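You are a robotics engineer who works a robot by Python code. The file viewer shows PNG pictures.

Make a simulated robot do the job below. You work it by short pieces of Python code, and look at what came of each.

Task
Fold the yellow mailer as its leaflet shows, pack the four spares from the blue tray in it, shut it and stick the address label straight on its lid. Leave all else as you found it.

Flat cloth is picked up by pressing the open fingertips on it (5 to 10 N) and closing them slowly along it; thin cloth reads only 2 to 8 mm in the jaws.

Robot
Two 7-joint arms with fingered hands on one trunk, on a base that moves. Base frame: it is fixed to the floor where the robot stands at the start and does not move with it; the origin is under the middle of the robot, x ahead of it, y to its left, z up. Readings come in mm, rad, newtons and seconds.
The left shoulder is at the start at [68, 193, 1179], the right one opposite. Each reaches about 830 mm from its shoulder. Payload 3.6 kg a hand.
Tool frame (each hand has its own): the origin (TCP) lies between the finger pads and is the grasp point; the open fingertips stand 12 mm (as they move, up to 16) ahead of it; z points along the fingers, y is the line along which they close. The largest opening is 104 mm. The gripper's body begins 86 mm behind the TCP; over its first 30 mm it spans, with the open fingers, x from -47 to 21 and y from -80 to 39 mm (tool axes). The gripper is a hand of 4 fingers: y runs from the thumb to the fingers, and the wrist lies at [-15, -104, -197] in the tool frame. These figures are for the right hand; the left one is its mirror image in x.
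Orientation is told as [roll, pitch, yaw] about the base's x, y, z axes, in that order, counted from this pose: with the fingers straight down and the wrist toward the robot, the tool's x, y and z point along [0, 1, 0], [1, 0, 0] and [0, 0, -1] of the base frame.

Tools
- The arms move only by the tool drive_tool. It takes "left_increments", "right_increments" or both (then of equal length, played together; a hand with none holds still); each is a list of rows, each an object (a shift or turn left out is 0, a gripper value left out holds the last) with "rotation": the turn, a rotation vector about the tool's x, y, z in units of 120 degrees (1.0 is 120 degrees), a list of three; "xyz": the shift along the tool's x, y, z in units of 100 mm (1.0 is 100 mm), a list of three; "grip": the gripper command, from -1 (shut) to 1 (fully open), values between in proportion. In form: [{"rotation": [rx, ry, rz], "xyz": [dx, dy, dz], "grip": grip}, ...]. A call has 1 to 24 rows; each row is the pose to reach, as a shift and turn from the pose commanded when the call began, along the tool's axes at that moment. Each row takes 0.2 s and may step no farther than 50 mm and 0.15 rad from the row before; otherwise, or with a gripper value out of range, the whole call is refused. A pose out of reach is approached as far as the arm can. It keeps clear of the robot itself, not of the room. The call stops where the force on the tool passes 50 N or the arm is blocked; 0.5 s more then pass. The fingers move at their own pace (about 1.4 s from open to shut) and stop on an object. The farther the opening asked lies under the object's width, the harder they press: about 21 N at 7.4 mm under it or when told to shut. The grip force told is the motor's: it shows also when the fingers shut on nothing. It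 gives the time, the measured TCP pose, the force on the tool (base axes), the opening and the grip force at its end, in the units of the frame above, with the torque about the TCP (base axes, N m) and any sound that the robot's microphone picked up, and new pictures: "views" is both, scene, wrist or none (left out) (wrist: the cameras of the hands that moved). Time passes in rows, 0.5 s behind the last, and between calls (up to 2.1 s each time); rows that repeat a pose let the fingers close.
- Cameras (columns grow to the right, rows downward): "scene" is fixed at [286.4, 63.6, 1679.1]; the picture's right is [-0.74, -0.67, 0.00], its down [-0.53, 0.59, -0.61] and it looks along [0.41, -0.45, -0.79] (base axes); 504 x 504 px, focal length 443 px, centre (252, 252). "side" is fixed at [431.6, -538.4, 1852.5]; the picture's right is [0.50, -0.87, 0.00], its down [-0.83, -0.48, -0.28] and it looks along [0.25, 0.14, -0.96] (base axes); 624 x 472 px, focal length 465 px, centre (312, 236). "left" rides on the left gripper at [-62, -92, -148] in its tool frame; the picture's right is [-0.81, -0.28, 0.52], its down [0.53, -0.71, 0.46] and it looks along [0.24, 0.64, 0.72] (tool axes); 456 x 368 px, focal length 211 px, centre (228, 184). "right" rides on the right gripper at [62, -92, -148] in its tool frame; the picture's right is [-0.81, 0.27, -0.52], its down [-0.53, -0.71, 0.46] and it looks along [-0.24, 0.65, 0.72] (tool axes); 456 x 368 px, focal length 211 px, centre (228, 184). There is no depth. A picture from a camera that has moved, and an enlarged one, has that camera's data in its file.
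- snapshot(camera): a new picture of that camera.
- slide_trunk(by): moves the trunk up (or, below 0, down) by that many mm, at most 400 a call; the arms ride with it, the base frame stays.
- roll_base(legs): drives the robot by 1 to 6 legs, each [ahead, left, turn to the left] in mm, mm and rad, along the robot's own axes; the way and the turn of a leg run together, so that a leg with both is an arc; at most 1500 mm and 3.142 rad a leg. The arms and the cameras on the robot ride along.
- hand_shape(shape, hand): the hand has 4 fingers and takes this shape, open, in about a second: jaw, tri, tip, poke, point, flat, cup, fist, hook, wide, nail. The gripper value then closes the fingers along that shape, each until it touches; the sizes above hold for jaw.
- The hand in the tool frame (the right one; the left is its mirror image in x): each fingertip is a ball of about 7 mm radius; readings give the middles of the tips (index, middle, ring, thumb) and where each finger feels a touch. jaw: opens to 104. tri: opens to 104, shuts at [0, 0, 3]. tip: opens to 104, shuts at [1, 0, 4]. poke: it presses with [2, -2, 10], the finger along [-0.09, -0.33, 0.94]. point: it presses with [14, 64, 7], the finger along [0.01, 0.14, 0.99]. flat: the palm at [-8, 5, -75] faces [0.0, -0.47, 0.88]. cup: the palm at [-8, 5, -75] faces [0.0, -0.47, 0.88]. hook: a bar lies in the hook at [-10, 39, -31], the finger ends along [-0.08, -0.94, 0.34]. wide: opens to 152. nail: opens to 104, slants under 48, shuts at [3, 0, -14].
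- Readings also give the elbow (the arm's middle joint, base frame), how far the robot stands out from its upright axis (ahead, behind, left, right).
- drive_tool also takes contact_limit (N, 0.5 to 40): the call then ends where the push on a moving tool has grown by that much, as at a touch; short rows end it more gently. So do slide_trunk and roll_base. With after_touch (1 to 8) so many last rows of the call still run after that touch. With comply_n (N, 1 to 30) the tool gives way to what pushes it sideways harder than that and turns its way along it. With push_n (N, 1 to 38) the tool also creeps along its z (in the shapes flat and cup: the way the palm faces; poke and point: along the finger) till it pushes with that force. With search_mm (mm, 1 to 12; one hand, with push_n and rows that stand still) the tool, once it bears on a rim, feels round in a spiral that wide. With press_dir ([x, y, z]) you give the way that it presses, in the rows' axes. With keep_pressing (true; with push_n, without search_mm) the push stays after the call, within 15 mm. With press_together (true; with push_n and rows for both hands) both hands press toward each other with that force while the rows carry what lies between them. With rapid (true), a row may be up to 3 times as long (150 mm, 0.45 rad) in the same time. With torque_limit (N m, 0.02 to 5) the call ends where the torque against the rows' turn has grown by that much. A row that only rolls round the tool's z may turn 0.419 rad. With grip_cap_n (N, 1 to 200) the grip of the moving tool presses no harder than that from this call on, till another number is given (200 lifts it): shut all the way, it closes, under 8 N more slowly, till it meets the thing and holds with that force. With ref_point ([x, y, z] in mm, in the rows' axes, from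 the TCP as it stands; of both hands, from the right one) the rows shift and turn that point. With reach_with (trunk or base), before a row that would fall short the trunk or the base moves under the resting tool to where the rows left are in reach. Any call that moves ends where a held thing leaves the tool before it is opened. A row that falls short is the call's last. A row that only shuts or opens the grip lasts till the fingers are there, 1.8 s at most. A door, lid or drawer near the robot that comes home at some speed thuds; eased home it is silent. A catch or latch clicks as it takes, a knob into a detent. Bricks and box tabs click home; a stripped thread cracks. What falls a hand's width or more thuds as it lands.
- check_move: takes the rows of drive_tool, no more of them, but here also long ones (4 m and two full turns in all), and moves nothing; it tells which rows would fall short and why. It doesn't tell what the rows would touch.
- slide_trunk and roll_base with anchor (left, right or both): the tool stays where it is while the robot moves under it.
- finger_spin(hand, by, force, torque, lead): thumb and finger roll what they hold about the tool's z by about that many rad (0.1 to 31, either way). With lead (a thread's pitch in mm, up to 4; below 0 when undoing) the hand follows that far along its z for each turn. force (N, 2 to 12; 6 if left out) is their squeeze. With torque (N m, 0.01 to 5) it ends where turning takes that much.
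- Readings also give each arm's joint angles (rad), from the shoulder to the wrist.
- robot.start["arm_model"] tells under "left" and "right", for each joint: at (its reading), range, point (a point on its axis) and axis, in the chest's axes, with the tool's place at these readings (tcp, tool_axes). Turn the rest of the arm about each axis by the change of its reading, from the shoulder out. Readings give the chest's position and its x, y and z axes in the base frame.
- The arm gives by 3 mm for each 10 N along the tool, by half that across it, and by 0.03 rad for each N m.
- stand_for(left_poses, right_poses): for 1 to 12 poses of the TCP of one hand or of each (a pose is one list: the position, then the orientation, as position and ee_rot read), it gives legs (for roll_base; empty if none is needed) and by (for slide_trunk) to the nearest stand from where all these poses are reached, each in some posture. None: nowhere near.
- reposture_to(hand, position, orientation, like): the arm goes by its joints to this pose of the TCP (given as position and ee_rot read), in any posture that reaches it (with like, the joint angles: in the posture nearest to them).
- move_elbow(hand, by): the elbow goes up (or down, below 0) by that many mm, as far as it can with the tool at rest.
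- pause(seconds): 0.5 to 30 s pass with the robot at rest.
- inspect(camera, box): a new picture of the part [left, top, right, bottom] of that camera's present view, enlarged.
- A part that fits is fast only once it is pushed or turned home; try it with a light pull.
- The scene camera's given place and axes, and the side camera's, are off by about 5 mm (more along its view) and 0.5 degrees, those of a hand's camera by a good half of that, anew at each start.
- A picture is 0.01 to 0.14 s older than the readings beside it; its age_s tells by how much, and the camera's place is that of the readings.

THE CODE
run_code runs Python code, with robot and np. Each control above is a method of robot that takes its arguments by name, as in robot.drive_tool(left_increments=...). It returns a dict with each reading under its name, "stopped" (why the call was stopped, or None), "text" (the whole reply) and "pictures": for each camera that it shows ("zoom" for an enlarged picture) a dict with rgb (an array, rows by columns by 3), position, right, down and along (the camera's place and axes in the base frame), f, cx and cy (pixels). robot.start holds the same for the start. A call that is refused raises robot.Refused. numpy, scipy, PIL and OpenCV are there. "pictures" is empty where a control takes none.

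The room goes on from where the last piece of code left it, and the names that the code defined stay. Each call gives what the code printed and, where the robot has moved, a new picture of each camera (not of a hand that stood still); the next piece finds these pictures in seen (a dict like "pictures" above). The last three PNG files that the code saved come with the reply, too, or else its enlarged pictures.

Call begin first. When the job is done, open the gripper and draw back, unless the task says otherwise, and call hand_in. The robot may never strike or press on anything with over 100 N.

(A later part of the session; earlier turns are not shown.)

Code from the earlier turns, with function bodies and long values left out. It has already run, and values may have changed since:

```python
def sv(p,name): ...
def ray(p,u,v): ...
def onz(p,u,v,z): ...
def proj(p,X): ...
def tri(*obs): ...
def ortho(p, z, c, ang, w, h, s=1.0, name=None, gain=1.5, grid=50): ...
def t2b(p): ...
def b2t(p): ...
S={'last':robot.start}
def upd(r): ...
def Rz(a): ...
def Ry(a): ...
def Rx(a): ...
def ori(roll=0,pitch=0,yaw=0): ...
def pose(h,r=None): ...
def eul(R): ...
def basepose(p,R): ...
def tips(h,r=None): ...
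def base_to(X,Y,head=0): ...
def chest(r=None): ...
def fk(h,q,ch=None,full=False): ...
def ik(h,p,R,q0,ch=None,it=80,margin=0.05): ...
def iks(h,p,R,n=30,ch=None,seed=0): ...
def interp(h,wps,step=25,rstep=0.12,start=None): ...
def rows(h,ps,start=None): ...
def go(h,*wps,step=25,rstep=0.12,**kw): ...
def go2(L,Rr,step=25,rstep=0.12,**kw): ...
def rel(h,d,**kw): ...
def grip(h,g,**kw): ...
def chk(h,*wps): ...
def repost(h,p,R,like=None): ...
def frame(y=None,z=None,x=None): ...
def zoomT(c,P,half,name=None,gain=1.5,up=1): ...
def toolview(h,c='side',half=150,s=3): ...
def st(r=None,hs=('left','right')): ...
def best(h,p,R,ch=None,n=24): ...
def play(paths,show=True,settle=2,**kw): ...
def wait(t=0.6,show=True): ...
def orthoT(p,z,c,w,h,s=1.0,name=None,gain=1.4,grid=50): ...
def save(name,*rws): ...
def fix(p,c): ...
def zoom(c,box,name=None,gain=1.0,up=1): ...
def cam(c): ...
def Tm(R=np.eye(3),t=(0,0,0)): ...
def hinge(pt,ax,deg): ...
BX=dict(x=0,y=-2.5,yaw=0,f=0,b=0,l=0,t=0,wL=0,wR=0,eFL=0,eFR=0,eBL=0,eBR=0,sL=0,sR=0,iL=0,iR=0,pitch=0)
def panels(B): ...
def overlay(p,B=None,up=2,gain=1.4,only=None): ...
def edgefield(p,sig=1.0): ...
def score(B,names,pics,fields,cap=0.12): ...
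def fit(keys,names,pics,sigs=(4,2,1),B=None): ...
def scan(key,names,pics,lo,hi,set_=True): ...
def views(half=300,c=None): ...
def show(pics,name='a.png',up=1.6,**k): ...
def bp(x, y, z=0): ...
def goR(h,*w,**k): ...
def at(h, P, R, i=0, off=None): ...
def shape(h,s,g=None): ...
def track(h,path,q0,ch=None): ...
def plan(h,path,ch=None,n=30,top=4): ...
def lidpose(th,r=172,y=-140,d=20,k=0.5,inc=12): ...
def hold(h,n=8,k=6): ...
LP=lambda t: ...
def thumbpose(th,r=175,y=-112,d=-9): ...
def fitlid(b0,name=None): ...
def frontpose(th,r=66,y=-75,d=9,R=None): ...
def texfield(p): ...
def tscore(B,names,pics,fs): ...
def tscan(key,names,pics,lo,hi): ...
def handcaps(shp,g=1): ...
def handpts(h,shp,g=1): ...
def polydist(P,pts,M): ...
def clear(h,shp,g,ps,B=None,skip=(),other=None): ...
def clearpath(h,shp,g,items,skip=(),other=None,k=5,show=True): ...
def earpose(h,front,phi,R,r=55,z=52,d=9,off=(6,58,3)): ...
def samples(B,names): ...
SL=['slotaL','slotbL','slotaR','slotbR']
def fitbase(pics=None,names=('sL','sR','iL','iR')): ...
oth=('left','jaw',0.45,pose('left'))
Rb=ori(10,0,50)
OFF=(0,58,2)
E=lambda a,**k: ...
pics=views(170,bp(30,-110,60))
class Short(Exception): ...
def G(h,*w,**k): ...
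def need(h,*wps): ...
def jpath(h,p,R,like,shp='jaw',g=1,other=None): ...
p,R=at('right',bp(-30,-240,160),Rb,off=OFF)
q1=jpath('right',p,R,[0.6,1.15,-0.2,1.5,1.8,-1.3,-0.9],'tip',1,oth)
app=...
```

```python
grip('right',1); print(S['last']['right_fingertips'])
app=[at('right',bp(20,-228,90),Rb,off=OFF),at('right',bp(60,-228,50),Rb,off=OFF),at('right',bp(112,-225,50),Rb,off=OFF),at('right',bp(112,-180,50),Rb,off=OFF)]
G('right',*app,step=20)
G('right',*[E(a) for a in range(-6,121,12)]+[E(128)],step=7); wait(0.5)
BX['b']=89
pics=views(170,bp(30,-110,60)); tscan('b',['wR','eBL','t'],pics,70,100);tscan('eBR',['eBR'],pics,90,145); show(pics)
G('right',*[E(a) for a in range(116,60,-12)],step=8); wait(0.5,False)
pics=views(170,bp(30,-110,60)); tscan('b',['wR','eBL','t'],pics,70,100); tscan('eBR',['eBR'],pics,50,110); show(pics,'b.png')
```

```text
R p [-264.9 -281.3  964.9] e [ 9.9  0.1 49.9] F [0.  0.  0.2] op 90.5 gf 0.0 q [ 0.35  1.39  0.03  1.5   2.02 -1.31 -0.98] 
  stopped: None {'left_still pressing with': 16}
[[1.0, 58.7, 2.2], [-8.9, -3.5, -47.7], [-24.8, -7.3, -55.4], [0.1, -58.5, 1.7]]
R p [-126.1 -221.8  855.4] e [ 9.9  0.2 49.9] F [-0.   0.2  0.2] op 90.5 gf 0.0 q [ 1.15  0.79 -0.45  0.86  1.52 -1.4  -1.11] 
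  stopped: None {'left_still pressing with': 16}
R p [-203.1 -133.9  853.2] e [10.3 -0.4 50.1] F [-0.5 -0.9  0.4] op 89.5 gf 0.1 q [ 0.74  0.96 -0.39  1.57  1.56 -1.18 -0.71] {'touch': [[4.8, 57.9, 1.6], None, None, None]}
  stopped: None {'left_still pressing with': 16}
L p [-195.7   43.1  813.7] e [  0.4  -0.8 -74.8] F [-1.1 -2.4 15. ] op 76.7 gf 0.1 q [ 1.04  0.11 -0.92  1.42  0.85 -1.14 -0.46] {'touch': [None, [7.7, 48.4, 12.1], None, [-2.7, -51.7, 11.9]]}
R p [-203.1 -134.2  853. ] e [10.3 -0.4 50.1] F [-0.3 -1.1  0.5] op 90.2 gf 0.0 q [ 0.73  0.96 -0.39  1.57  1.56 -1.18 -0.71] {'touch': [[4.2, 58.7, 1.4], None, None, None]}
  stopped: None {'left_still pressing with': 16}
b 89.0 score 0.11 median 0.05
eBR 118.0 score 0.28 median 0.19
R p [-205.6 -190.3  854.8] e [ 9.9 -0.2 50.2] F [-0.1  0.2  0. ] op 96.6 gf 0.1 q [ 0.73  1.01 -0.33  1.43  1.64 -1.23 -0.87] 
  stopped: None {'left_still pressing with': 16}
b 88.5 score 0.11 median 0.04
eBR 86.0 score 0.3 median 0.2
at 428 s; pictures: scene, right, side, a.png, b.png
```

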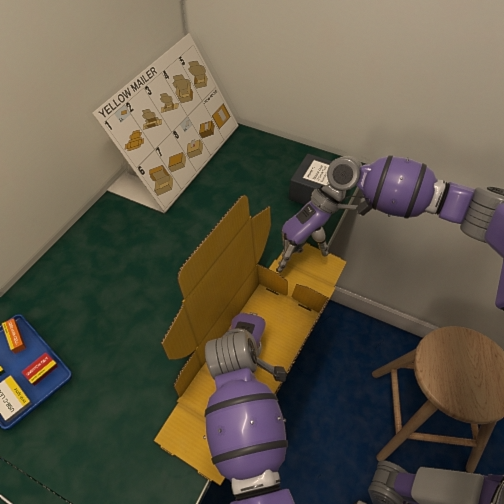

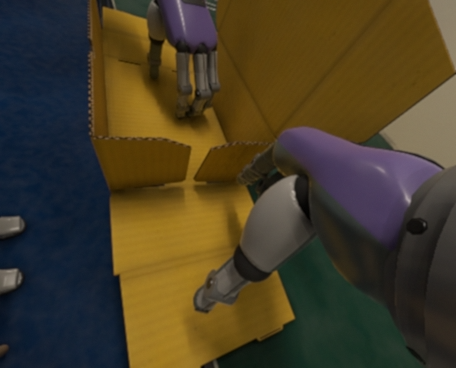

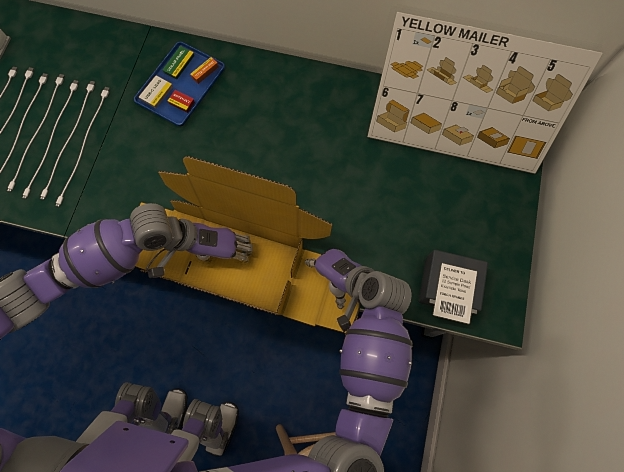

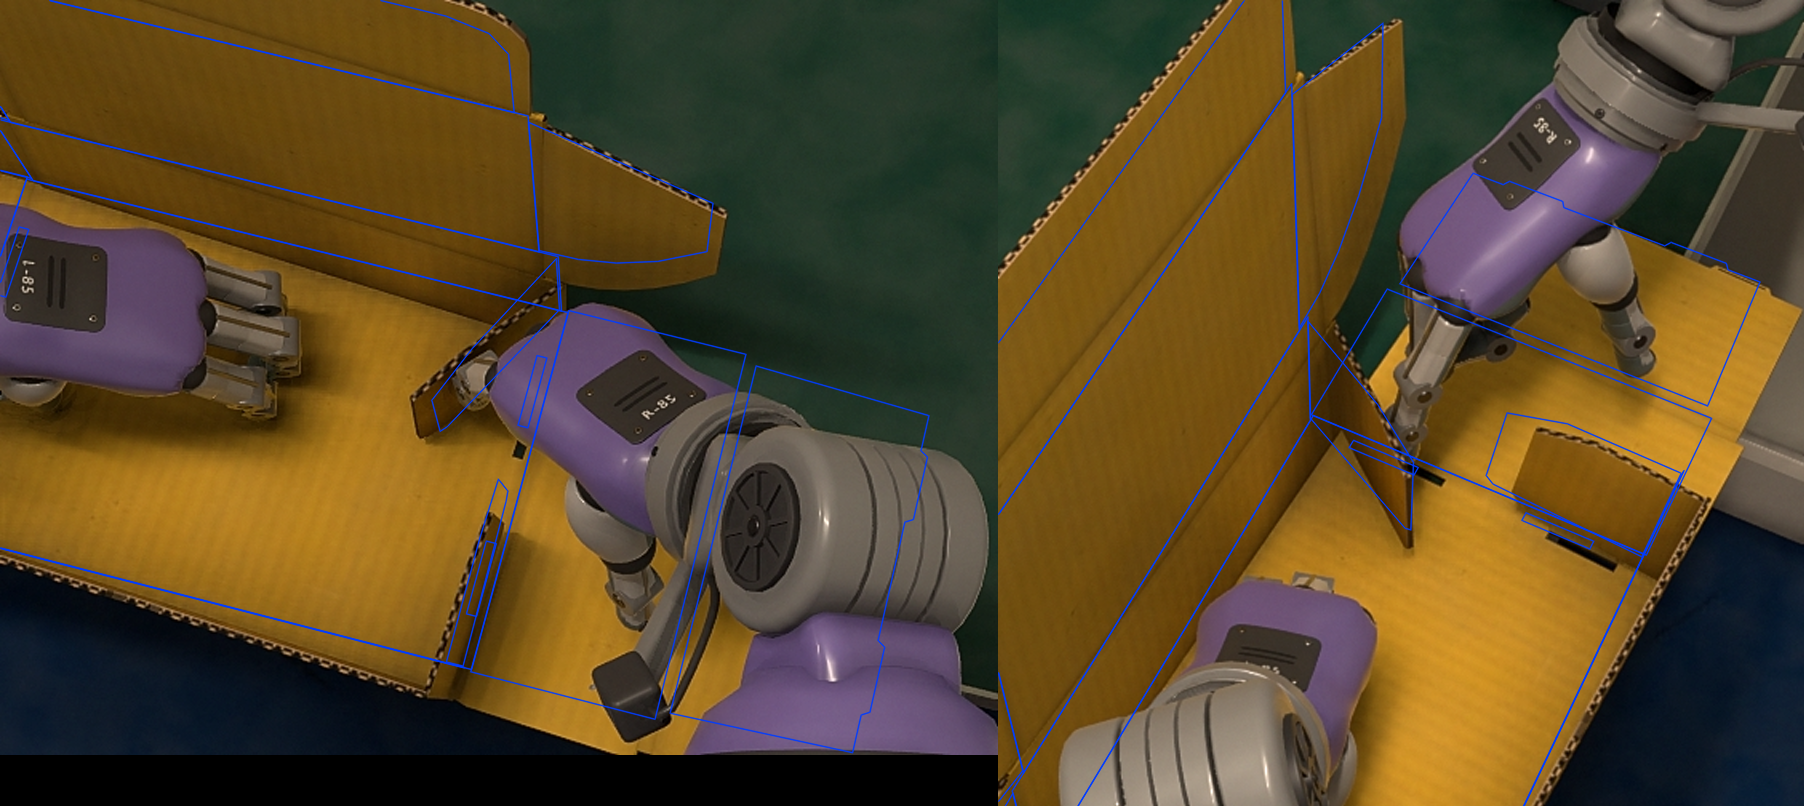

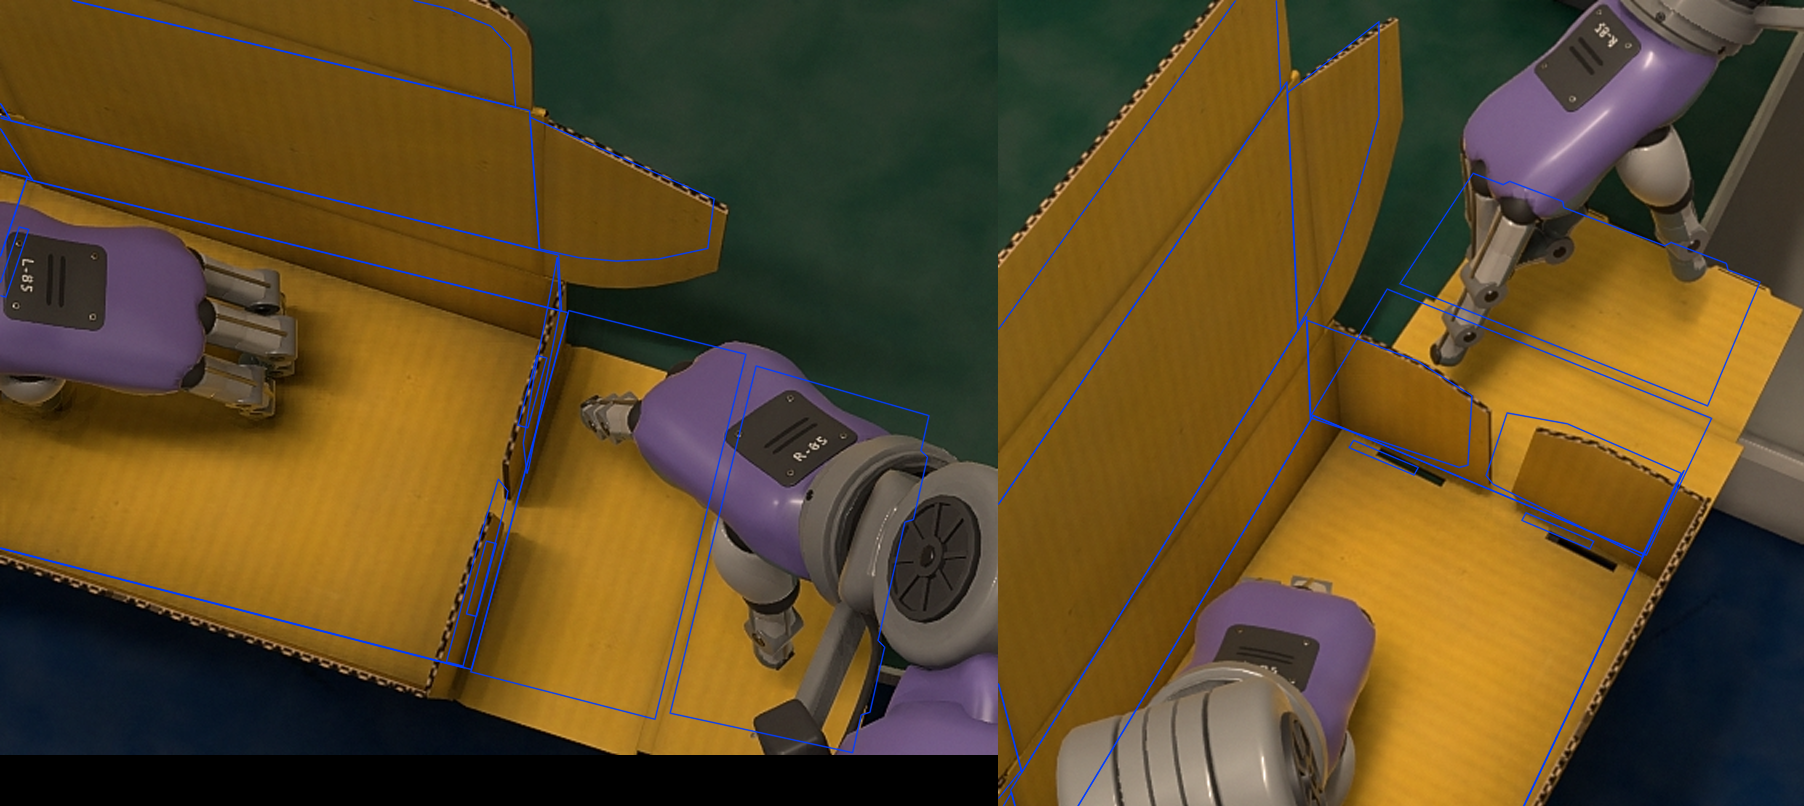

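```python
p,R=pose('right'); G('right',(p+[-5,-25,0],R),(p+[-40,-70,90],R))
BX.update(x=-201,yaw=-4.5)
pics=views(260,bp(-20,0,30)); fit(['x','y','yaw'],['sL','sR','iL','iR']+SL,pics,sigs=(4,2,1))
def angles(pics,keys):
    spec={'b':(['wR','wL','t'],70,105),'f':(['f'],70,105)}
    for k in keys:
        n,lo,hi=spec.get(k,([k],BX[k]-20,BX[k]+20)); tscan(k,n,pics,lo,hi)
angles(pics,['b','f','eFR','eBR']); show(pics)
```

```text
R p [-248.5 -262.5  945.6] e [ 9.9 -0.1 50.2] F [-0.2 -0.   0.1] op 96.7 gf 0.0 q [ 0.55  1.29 -0.12  1.49  1.92 -1.32 -0.94] 
  stopped: None {'left_still pressing with': 16}
{'x': -204.1, 'y': 4.0, 'yaw': -3.5} 0.393
b 85.0 score 0.43 median 0.12
f 82.5 score 0.8 median 0.23
eFR 90.0 score 0.46 median 0.24
eBR 89.5 score 0.48 median 0.23
at 433 s; pictures: scene, right, side, a.png
```

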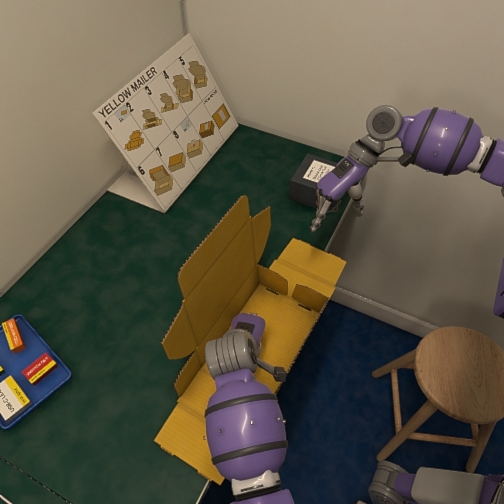

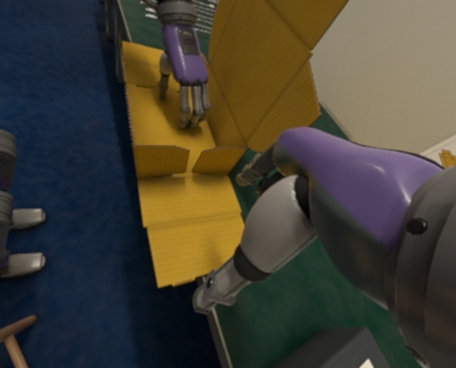

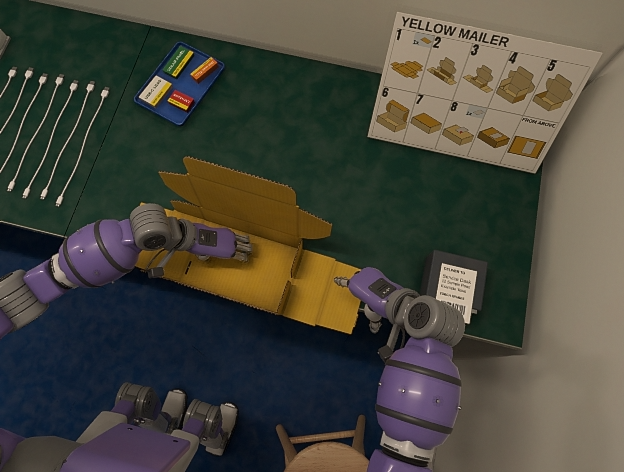

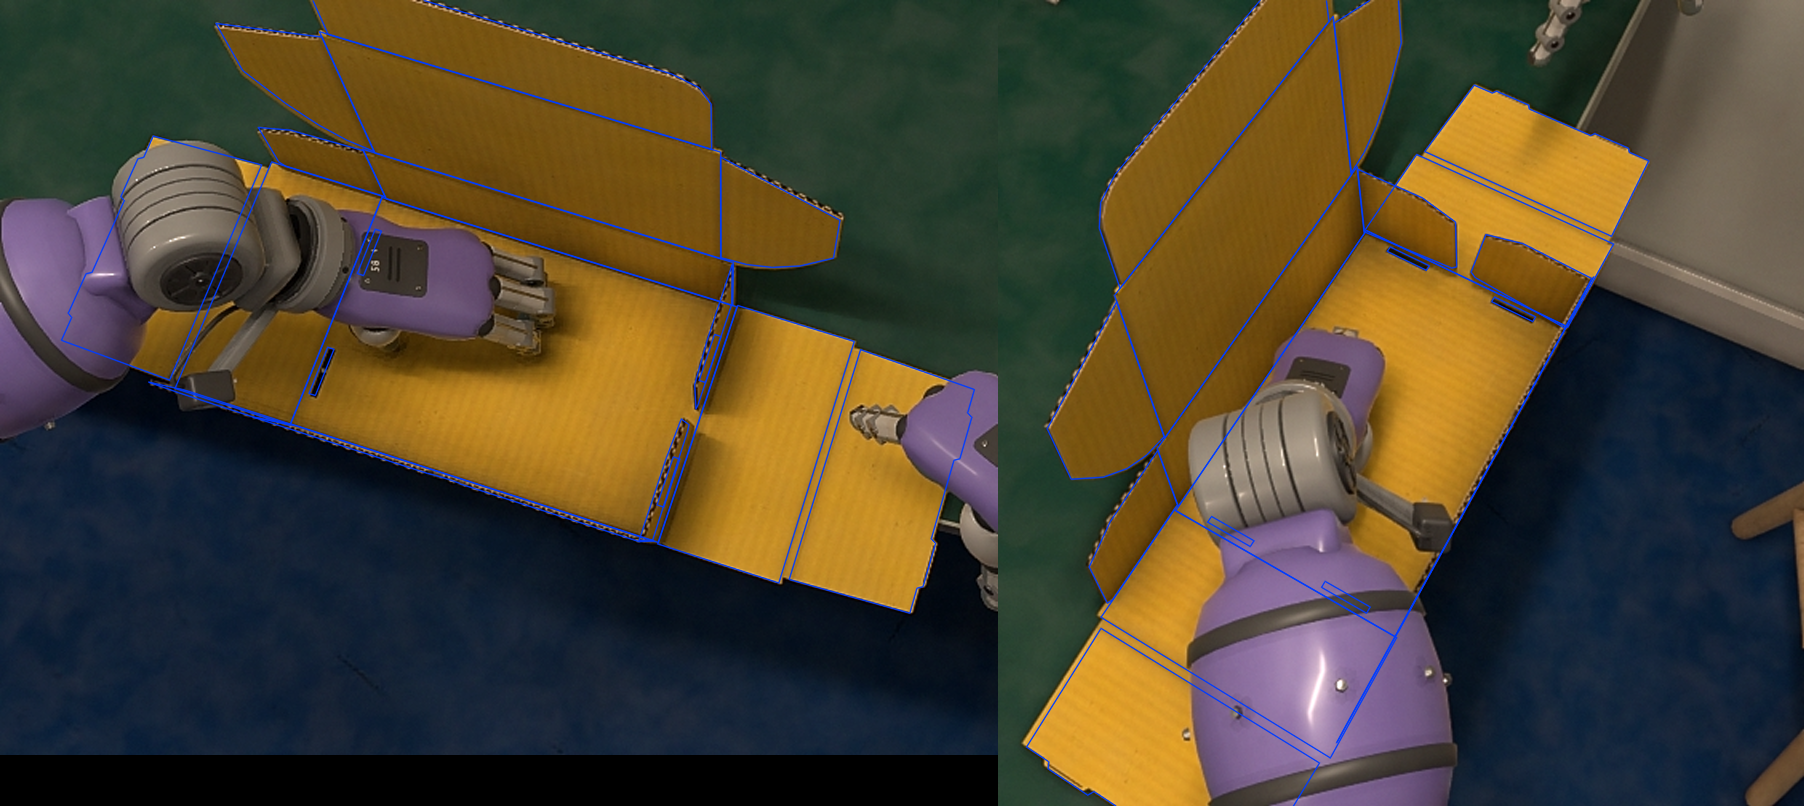

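```python
p,R=pose('left'); G('left',(p+[0,0,30],R),(p+[-20,40,100],R),(p+[-60,170,130],R),step=20)
shape('right','jaw',0.65)
Rr=ori(0,0,72)
hp=(bp(2,-28,12),Rz(BX['yaw'])@Rr)
clearpath('right','jaw',0.65,[((hp[0]+[0,0,z],hp[1]),{}) for z in (0,30,60,90)],skip=[('base','')])
G('right',(hp[0]+[-20,-60,110],hp[1]),(hp[0]+[0,0,90],hp[1]),(hp[0]+[0,0,10],hp[1]),step=25)
G('right',(hp[0]+[0,0,-12],hp[1]),step=3,contact_limit=4)
hold('right',20,8)
oth=('right','jaw',0.65,pose('right'))
Re=ori(0,20,-70); Rb=ori(-10,0,-50)
EF=lambda a,**k:earpose('left',True,a,Re,z=k.pop('z',45),off=OFF,**k)
EB=lambda a,**k:earpose('left',False,a,Rb,z=k.pop('z',50),r=k.pop('r',58),off=OFF,**k)
clearpath('left','tip',1,[(EF(a),{'eFL':max(a,0)}) for a in range(-20,140,12)],skip=[('eFL','I2'),('eFL','I1')],other=oth)
clearpath('left','tip',1,[(EB(a),{'eBL':max(a,0),'eFL':90}) for a in range(-10,140,12)],skip=[('eBL','I2'),('eBL','I1')],other=oth)
print(chk('left',EF(-22,z=110),*[EF(a) for a in range(-20,140,25)],*[EB(a) for a in range(-20,140,25)]))
```

```text
L p [-253.9  216.   937.1] e [  0.2  -0.2 -74.9] F [-0.   0.1  0.4] op 76.2 gf 0.1 q [ 0.97  0.61 -0.63  2.09  1.16 -1.45 -0.34] 
   table:3(M2@0) b:28(G2@0) l:32(G0@1) eFR:36(T2@1) wR:39(drum0@0)
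R p [-203.9  -23.1  825.1] e [ 0.3  0.  68.1] F [ 0.4  0.1 -0.3] op 85.9 gf 0.1 q [ 0.8   0.78 -0.57  1.71  1.3  -1.15 -0.77] 
R p [-203.9  -22.2  814.1] e [-0.1 -0.1 68.5] F [0.7 0.3 0.2] op 85.8 gf 0.0 q [ 0.8   0.78 -0.58  1.68  1.3  -1.13 -0.8 ] {'touch': [None, [-7.9, 51.6, 12.4], None, None]}
  stopped: stopped in row 6 (right hand): the force on the tool changed by as much as was asked; the commanded pose now lies on the row's line, as far along as the tool got 
R p [-202.4  -21.9  814. ] e [-0.5 -1.  68.5] F [-3.1 -0.2 17.5] op 85.1 gf 0.0 q [ 0.79  0.77 -0.57  1.68  1.31 -1.12 -0.82] {'touch': [None, [-8.3, 50.7, 12.2], None, [2.0, -57.6, 9.6]]}
  stopped: None {'right_still pressing with': 20}
   eFL:-6(I0@7) f:35(I1@13) base:36(I2@10) sL:36(I2@3) table:39(I2@7)
   eBL:4(I0@0) wL:15(I0@0) eFL:16(I1@9) sL:41(T2@10) iL:41(T2@0)
every row is in reach
left fingertips at the last pose, as now bent (base frame): [[556.0, -183.0, 851.0], [565.0, -169.0, 848.0], [575.0, -155.0, 849.0], [485.0, -127.0, 851.0]]
at 449 s; pictures: scene, right, left, side
```

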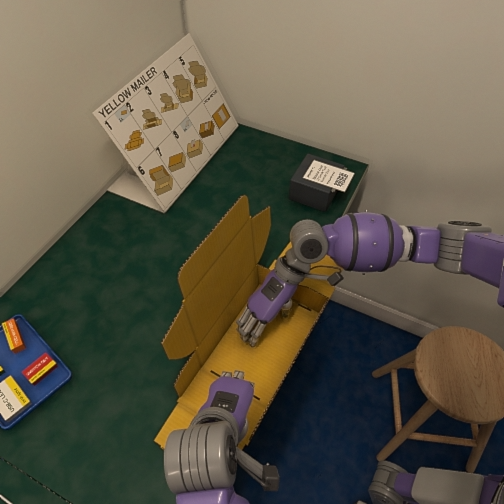

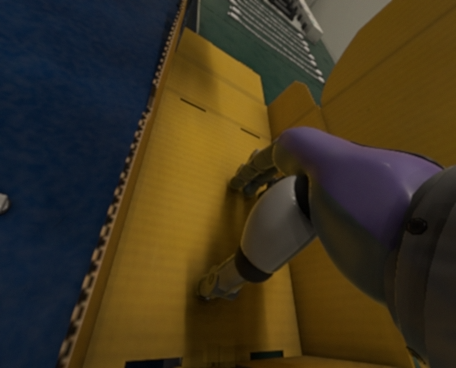

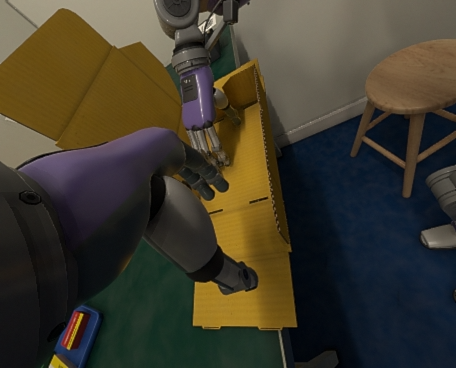

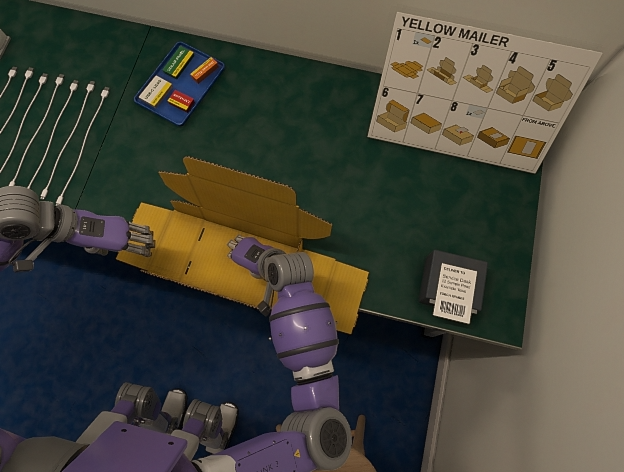

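```python
shape('left','tip',1); print(S['last']['left_fingertips'])
fitbase()
G('left',EF(-25,z=115),EF(-25),step=25)
G('left',*[EF(a) for a in range(-10,125,12)]+[EF(134)],step=7); wait(0.5)
pics=views(170,bp(-30,110,40)); tscan('eFL',['eFL'],pics,90,150)
G('left',*[EF(a) for a in range(122,65,-12)],step=8); wait(0.5,False)
G('left',EF(70,z=115),at('left',bp(-20,225,120),Rb,off=[0,58,2]))
pics=fitbase(); BX['eFL']=90; angles(pics,['b','f','eFL','eFR']); show(pics)
```

```text
[[-0.4, 58.7, 2.1], [8.7, -3.6, -47.9], [24.6, -6.9, -54.7], [-0.1, -58.6, 1.7]]
{'x': -203.9, 'y': 3.7, 'yaw': -3.5} 0.415
L p [-324.5  226.2  869.9] e [  0.1  20.  -70. ] F [ 0.3 -0.3 -0.5] op 89.8 gf 0.2 q [ 0.99  0.61 -0.95  2.18  0.89 -1.62 -0.03] 
  stopped: None {'right_still pressing with': 20}
L p [-250.2  147.   867.5] e [  0.1  19.8 -70. ] F [0.2 1.  0.7] op 89.2 gf 0.0 q [ 1.16  0.31 -1.01  1.79  0.86 -1.6  -0.09] {'touch': [[-10.6, 49.7, -25.1], None, None, None]}
  stopped: None {'right_still pressing with': 20}
L p [-250.   147.   867.6] e [  0.1  19.8 -70. ] F [0.4 0.7 0.8] op 90.0 gf 0.0 q [ 1.16  0.31 -1.01  1.79  0.86 -1.6  -0.09] {'touch': [[-11.1, 48.1, -24.9], None, None, None]}
R p [-202.3  -22.   814.1] e [-0.6 -0.9 68.8] F [-4.4 -1.8 19.7] op 85.0 gf 0.1 q [ 0.79  0.77 -0.57  1.67  1.31 -1.12 -0.82] {'touch': [None, [-7.9, 51.2, 11.6], None, [2.3, -57.5, 10.1]]}
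  stopped: None {'right_still pressing with': 20}
eFL 131.0 score 0.32 median 0.18
L p [-241.8  199.3  870.6] e [ -0.4  20.3 -70.1] F [-0.2  0.3  0.3] op 97.4 gf 0.0 q [ 1.14  0.44 -0.95  1.83  0.94 -1.6  -0.17] 
  stopped: None {'right_still pressing with': 20}
L p [-250.1  275.5  923.7] e [-10.   -0.4 -49.9] F [0.3 0.5 0.3] op 97.4 gf 0.0 q [ 0.81  0.78 -0.49  2.11  1.16 -1.31 -0.03] 
  stopped: None {'right_still pressing with': 20}
{'x': -203.7, 'y': 3.8, 'yaw': -3.5} 0.433
b 85.0 score 0.42 median 0.12
f 82.5 score 0.77 median 0.22
eFL 90.5 score 0.45 median 0.23
eFR 91.0 score 0.25 median 0.21
at 466 s; pictures: scene, left, side, a.png
```

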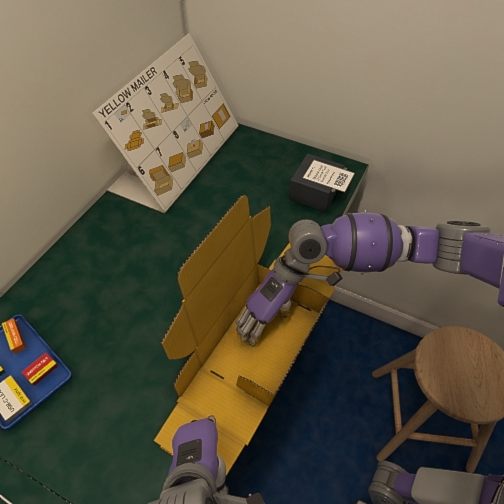

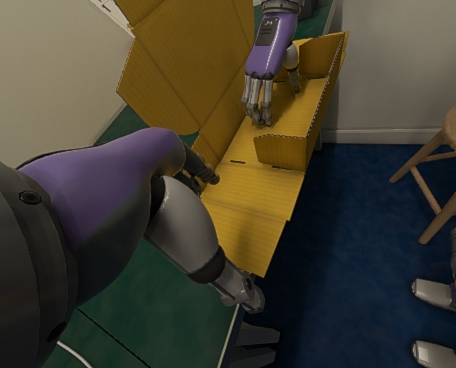

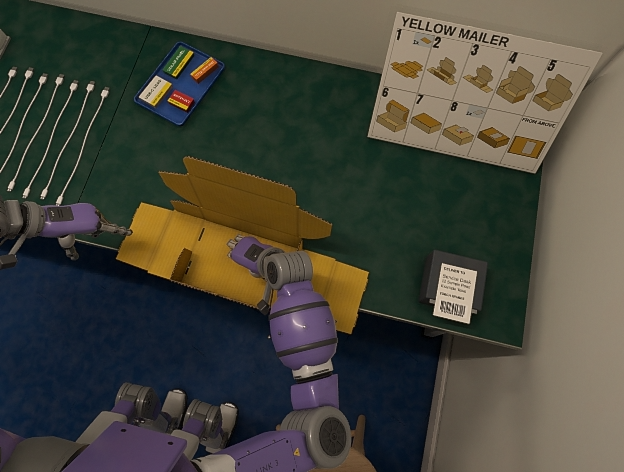

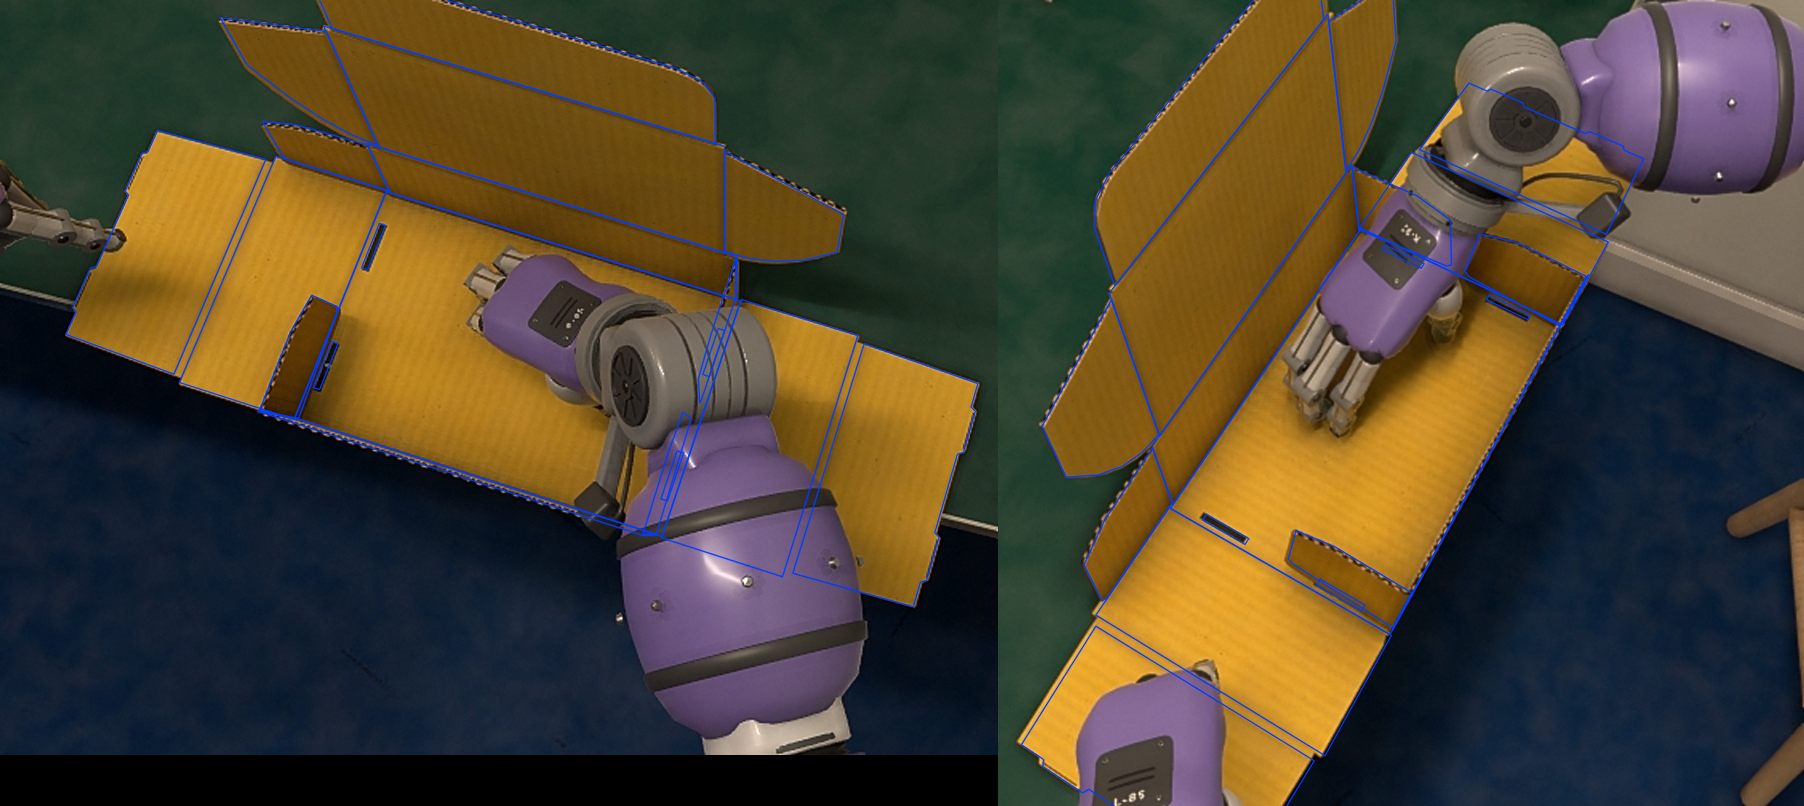

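```python
A=lambda x,y,z:at('left',bp(x,y,z),Rb,off=[0,58,2])
app=[A(20,228,90),A(60,228,50),A(112,225,50),A(112,180,50)]
clearpath('left','tip',1,[((p,R),{}) for p,R,g in interp('left',app,step=10)],other=oth)
need('left',*app,*[EB(a) for a in range(0,140,25)])
G('left',*app,step=20)
for seg in [(-6,6),(16,26),(38,50),(62,74),(86,98),(110,122,133)]:
    G('left',*[EB(a) for a in seg],step=6,settle=3)
    F=np.array(S['last']['left_mean force']); 
    if np.linalg.norm(F)>4: raise Short('force')
pics=views(170,bp(30,110,60)); tscan('eBL',['eBL'],pics,90,150)
G('left',*[EB(a) for a in range(120,60,-12)],step=8)
p,R=pose('left'); G('left',(p+[-5,25,0],R),(p+[-40,70,90],R))
pics=fitbase(); BX['eBL']=90; angles(pics,['b','f','eBL','eFL']); show(pics)
```

```text
eBL:9(I1@22) wL:17(I0@22) iL:41(T2@20) table:44(T2@11) sL:45(I2@14)
L p [-116.2  218.   855.6] e [ -9.8   0.1 -50.1] F [ 0.4 -0.3 -0. ] op 97.4 gf 0.0 q [ 1.09  0.4  -0.67  1.4   1.06 -1.21 -0.32] 
  stopped: None {'right_still pressing with': 20}
L p [-146.7  224.4  853.3] e [ -9.8   0.1 -50. ] F [ 0.4 -0.2 -0.1] op 90.2 gf 0.0 q [ 1.01  0.47 -0.66  1.56  1.05 -1.21 -0.25] {'touch': [[-8.1, 49.8, -13.6], None, None, None]}
  stopped: None {'right_still pressing with': 20}
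L p [-167.3  219.4  853.7] e [-10.2   0.2 -49.8] F [1.  0.3 0.1] op 90.1 gf 0.0 q [ 0.96  0.49 -0.66  1.65  1.03 -1.22 -0.2 ] {'touch': [[-5.7, 45.9, 5.6], None, None, None]}
  stopped: None {'right_still pressing with': 20}
L p [-190.1  213.1  857.5] e [-10.2   0.1 -50.2] F [1.1 0.4 0.5] op 87.9 gf 0.1 q [ 0.92  0.52 -0.66  1.75  1.   -1.23 -0.14] {'touch': [[-6.8, 47.7, 5.7], None, None, None]}
  stopped: None {'right_still pressing with': 20}
L p [-204.5  190.9  852.4] e [ -9.7  -0.1 -50.3] F [-0.2  0.5  0.4] op 89.0 gf 0.0 q [ 0.89  0.49 -0.7   1.8   0.93 -1.22 -0.08] {'touch': [[-7.6, 50.9, 5.2], None, None, None]}
  stopped: None {'right_still pressing with': 20}
L p [-214.   168.4  854.4] e [-10.1  -0.1 -49.6] F [ 0.5  0.8 -0.1] op 88.6 gf 0.1 q [ 0.89  0.45 -0.72  1.83  0.87 -1.24 -0.01] {'touch': [[-5.3, 54.2, 2.9], None, None, None]}
  stopped: None {'right_still pressing with': 20}
L p [-202.2  133.3  855.5] e [-10.1  -0.2 -50.1] F [-0.7  0.9 -0. ] op 91.2 gf 0.1 q [ 0.94  0.35 -0.76  1.75  0.82 -1.24  0.01] {'touch': [[-3.9, 67.8, 6.2], None, None, None]}
  stopped: None {'right_still pressing with': 20}
eBL 134.0 score 0.51 median 0.18
L p [-203.9  194.   853.9] e [ -9.9   0.2 -50.1] F [ 0.  -0.1  0.2] op 93.5 gf 0.0 q [ 0.9   0.49 -0.69  1.8   0.94 -1.23 -0.08] 
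  stopped: None {'right_still pressing with': 20}
L p [-246.2  263.5  944.6] e [ -9.9   0.2 -50.1] F [-0.1  0.2  0.4] op 93.5 gf 0.1 q [ 0.9   0.75 -0.53  2.11  1.17 -1.37  0.03] 
  stopped: None {'right_still pressing with': 20}
{'x': -203.6, 'y': 3.7, 'yaw': -3.5} 0.404
b 82.5 score 0.38 median 0.11
f 82.0 score 0.76 median 0.22
eBL 90.0 score 0.49 median 0.19
eFL 90.5 score 0.45 median 0.23
at 489 s; pictures: scene, left, side, a.png
```

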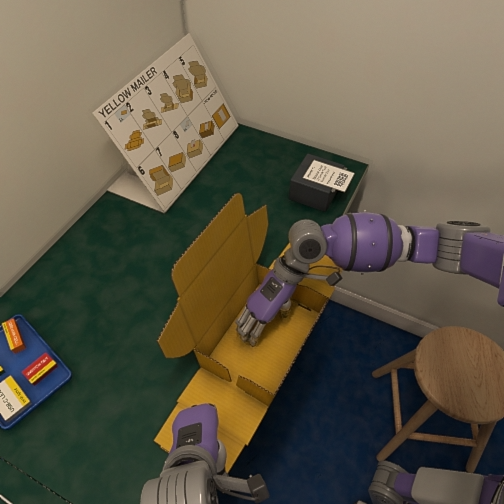

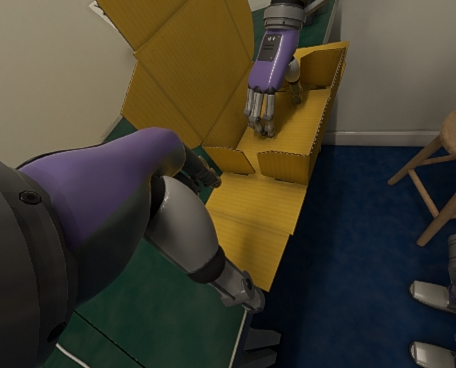

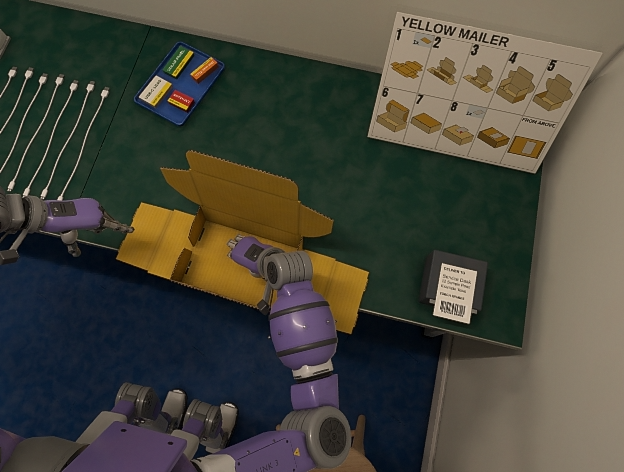

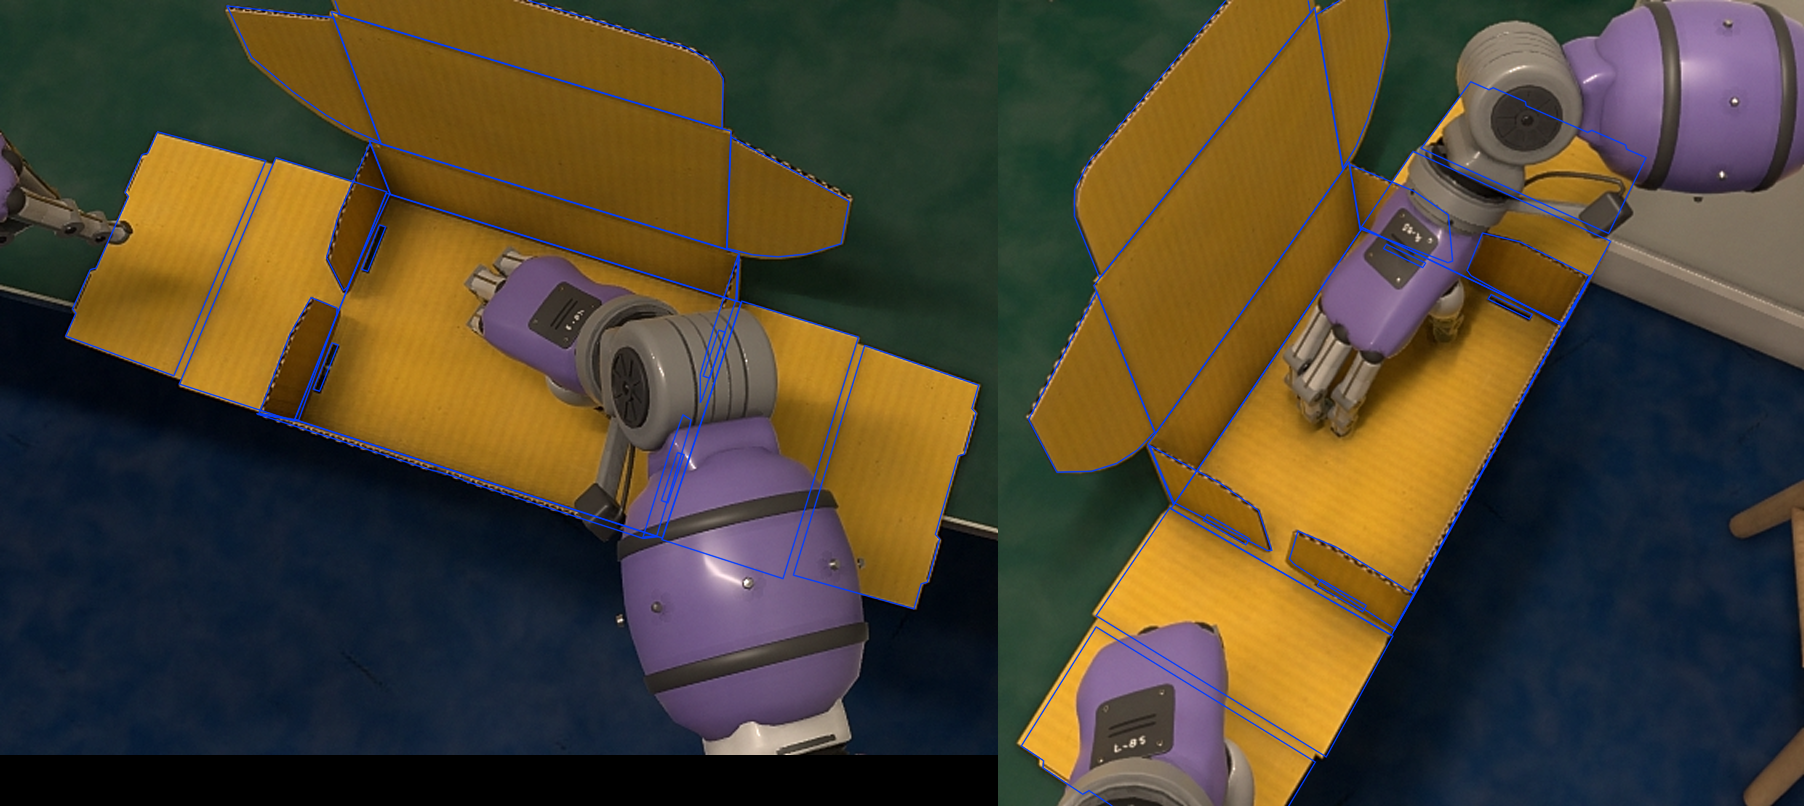

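```python
shape('left','flat',1); FT=np.array(S['last']['left_fingertips']); print(FT)
Rf=Rz(BX['yaw'])@ori(0,-15,-90)
F=lambda x,y,z:at('left',bp(x,y,z),Rf,off=FT[1])
for x in(-38,38): clearpath('left','flat',1,[(F(x,110,z),{}) for z in (110,95,82)],other=oth)
need('left',F(-38,150,110),F(-38,110,82),F(38,110,82))
G('left',F(-38,160,115),F(-38,111,92),step=25)
G('left',F(-38,111,72),step=2,contact_limit=3); print(tips('left')[:3]-bp(0,0))
G('left',F(-38,111,95),step=5)
pics=views(260,bp(-20,0,30)); angles(pics,['b','f']); show(pics)
```

```text
[[-10.8  94.5 -21.2]
 [ 11.1 106.6 -19.1]
 [ 31.9  98.7 -23.8]
 [-40.4  56.5 -47.1]]
   eFL:-2(I2@2) f:23(I2@2) eBL:24(G2@2) base:73(G2@2) sL:73(G2@2)
   eBL:-4(G2@2) wL:23(G1@2) b:23(G2@2) eFL:24(I2@2) l:24(G2@2)
L p [-239.2  214.8  848.9] e [  0.  -15.1 -93.4] F [ 0.5 -0.5 -0.3] op 0.3 gf 0.1 q [ 0.86  0.57 -0.62  1.66  1.52 -1.27 -1.12] 
  stopped: None {'right_still pressing with': 20}
L p [-239.3  213.4  835.7] e [  0.1 -15.6 -93.3] F [-0.2 -0.3  0.2] op 95.9 gf 0.0 q [ 0.84  0.56 -0.62  1.62  1.52 -1.26 -1.17] 
  stopped: stopped in row 9 (left hand): the force on the tool changed by as much as was asked; the commanded pose now lies on the row's line, as far along as the tool got {'right_still pressing with': 20}
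[[-52.92 124.44  84.6 ]
 [-30.94 112.87  80.57]
 [ -9.04 119.4   82.79]]
L p [-239.7  216.8  849.7] e [ -0.2 -14.2 -93.8] F [-0.2 -0.   0.1] op 95.9 gf 0.1 q [ 0.87  0.58 -0.63  1.66  1.52 -1.29 -1.12] 
  stopped: None {'right_still pressing with': 20}
b 82.5 score 0.38 median 0.11
f 83.5 score 0.76 median 0.24
at 499 s; pictures: scene, left, side, a.png
```

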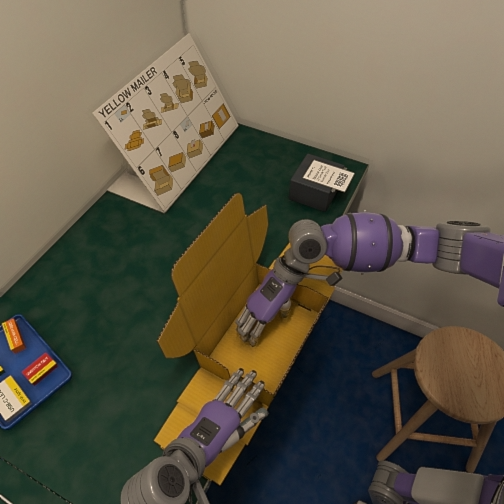

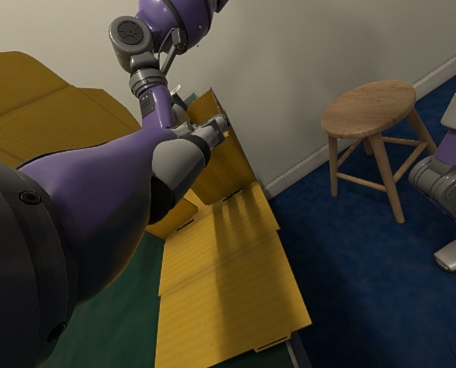

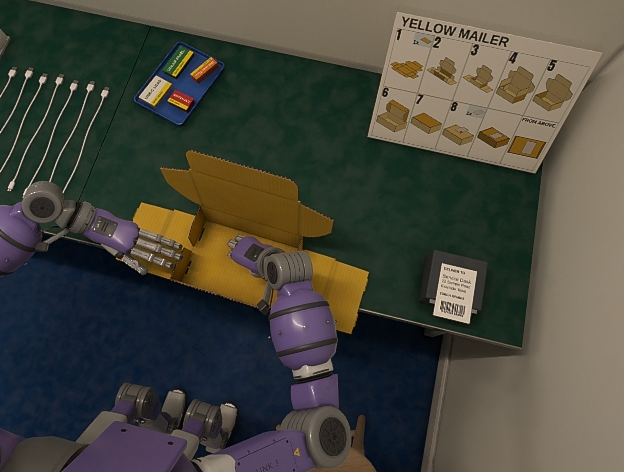

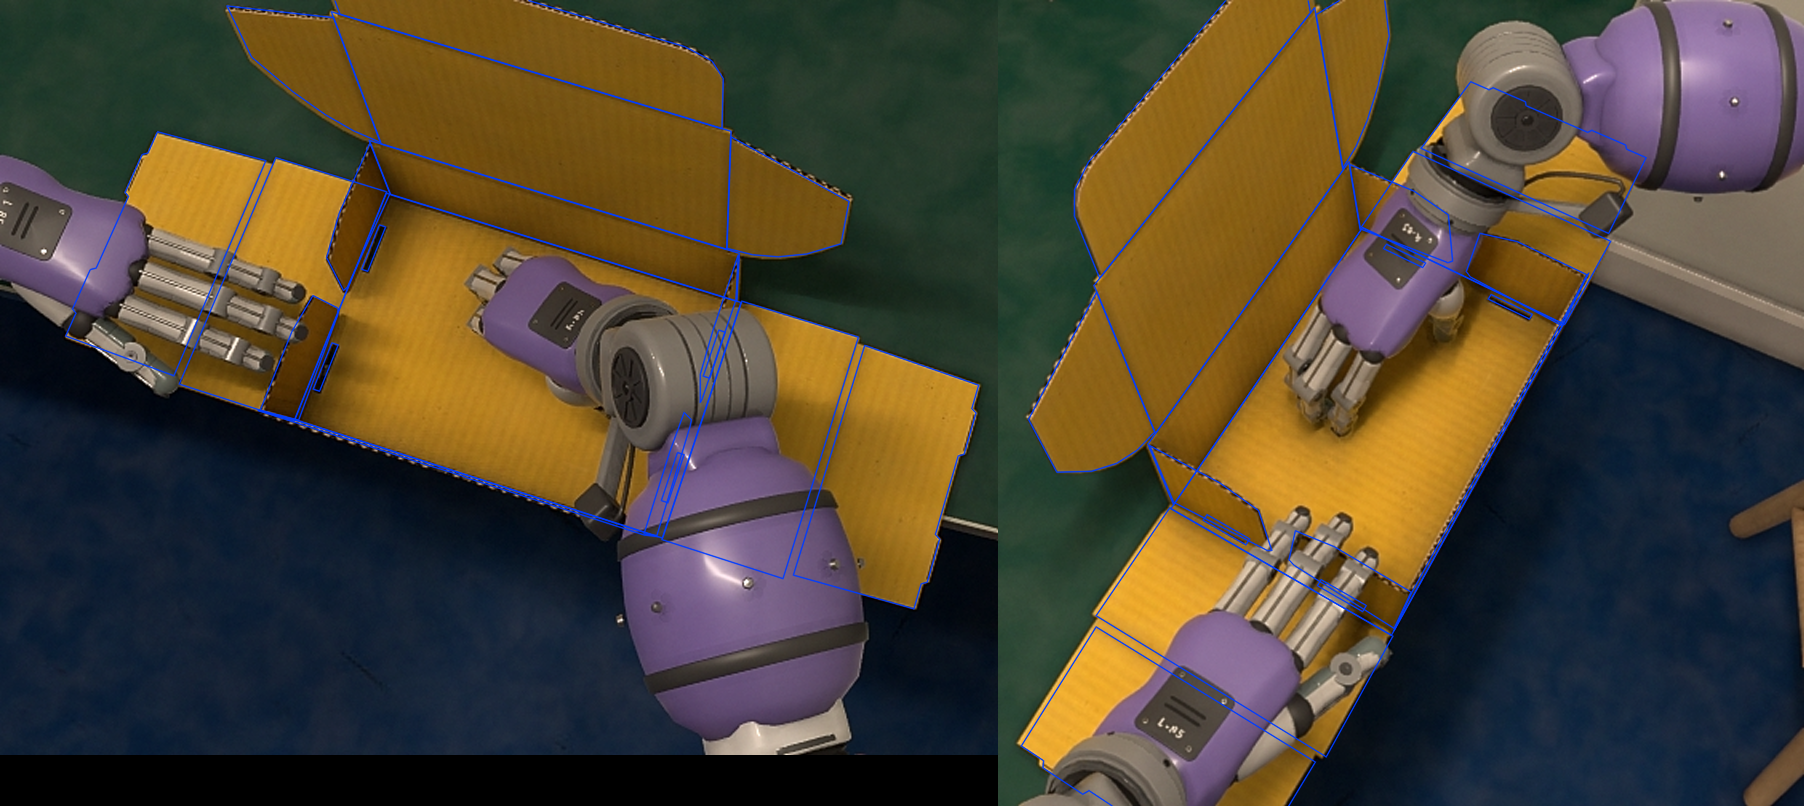

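```python
G('left',F(-38,109,84),F(-38,109,74),step=2,settle=4); print(tips('left')[:3]-bp(0,0))
pics=views(260,bp(-20,0,30)); angles(pics,['f']); show(pics)
G('left',F(-38,109,95),step=4)
pics=views(260,bp(-20,0,30)); angles(pics,['b','f','eFL'])
```

```text
L p [-239.8  213.8  832.8] e [ -0.1 -15.4 -93.2] F [0.5 0.2 2.1] op 0.0 gf 0.0 q [ 0.84  0.56 -0.63  1.62  1.52 -1.25 -1.17] {'touch': [[-11.8, 95.8, -20.4], None, None, None]}
  stopped: None {'right_still pressing with': 20}
[[-53.76 123.71  81.22]
 [-30.57 112.33  76.71]
 [ -9.32 119.58  79.44]]
f 84.5 score 0.75 median 0.25
L p [-240.5  212.   849.5] e [  0.1 -14.8 -93.6] F [ 0.2 -0.1  0. ] op 0.0 gf 0.1 q [ 0.86  0.57 -0.63  1.67  1.51 -1.28 -1.11] 
  stopped: None {'right_still pressing with': 20}
b 82.5 score 0.38 median 0.11
f 84.5 score 0.74 median 0.25
eFL 84.5 score 0.52 median 0.38
at 504 s; pictures: scene, left, side, a.png
```

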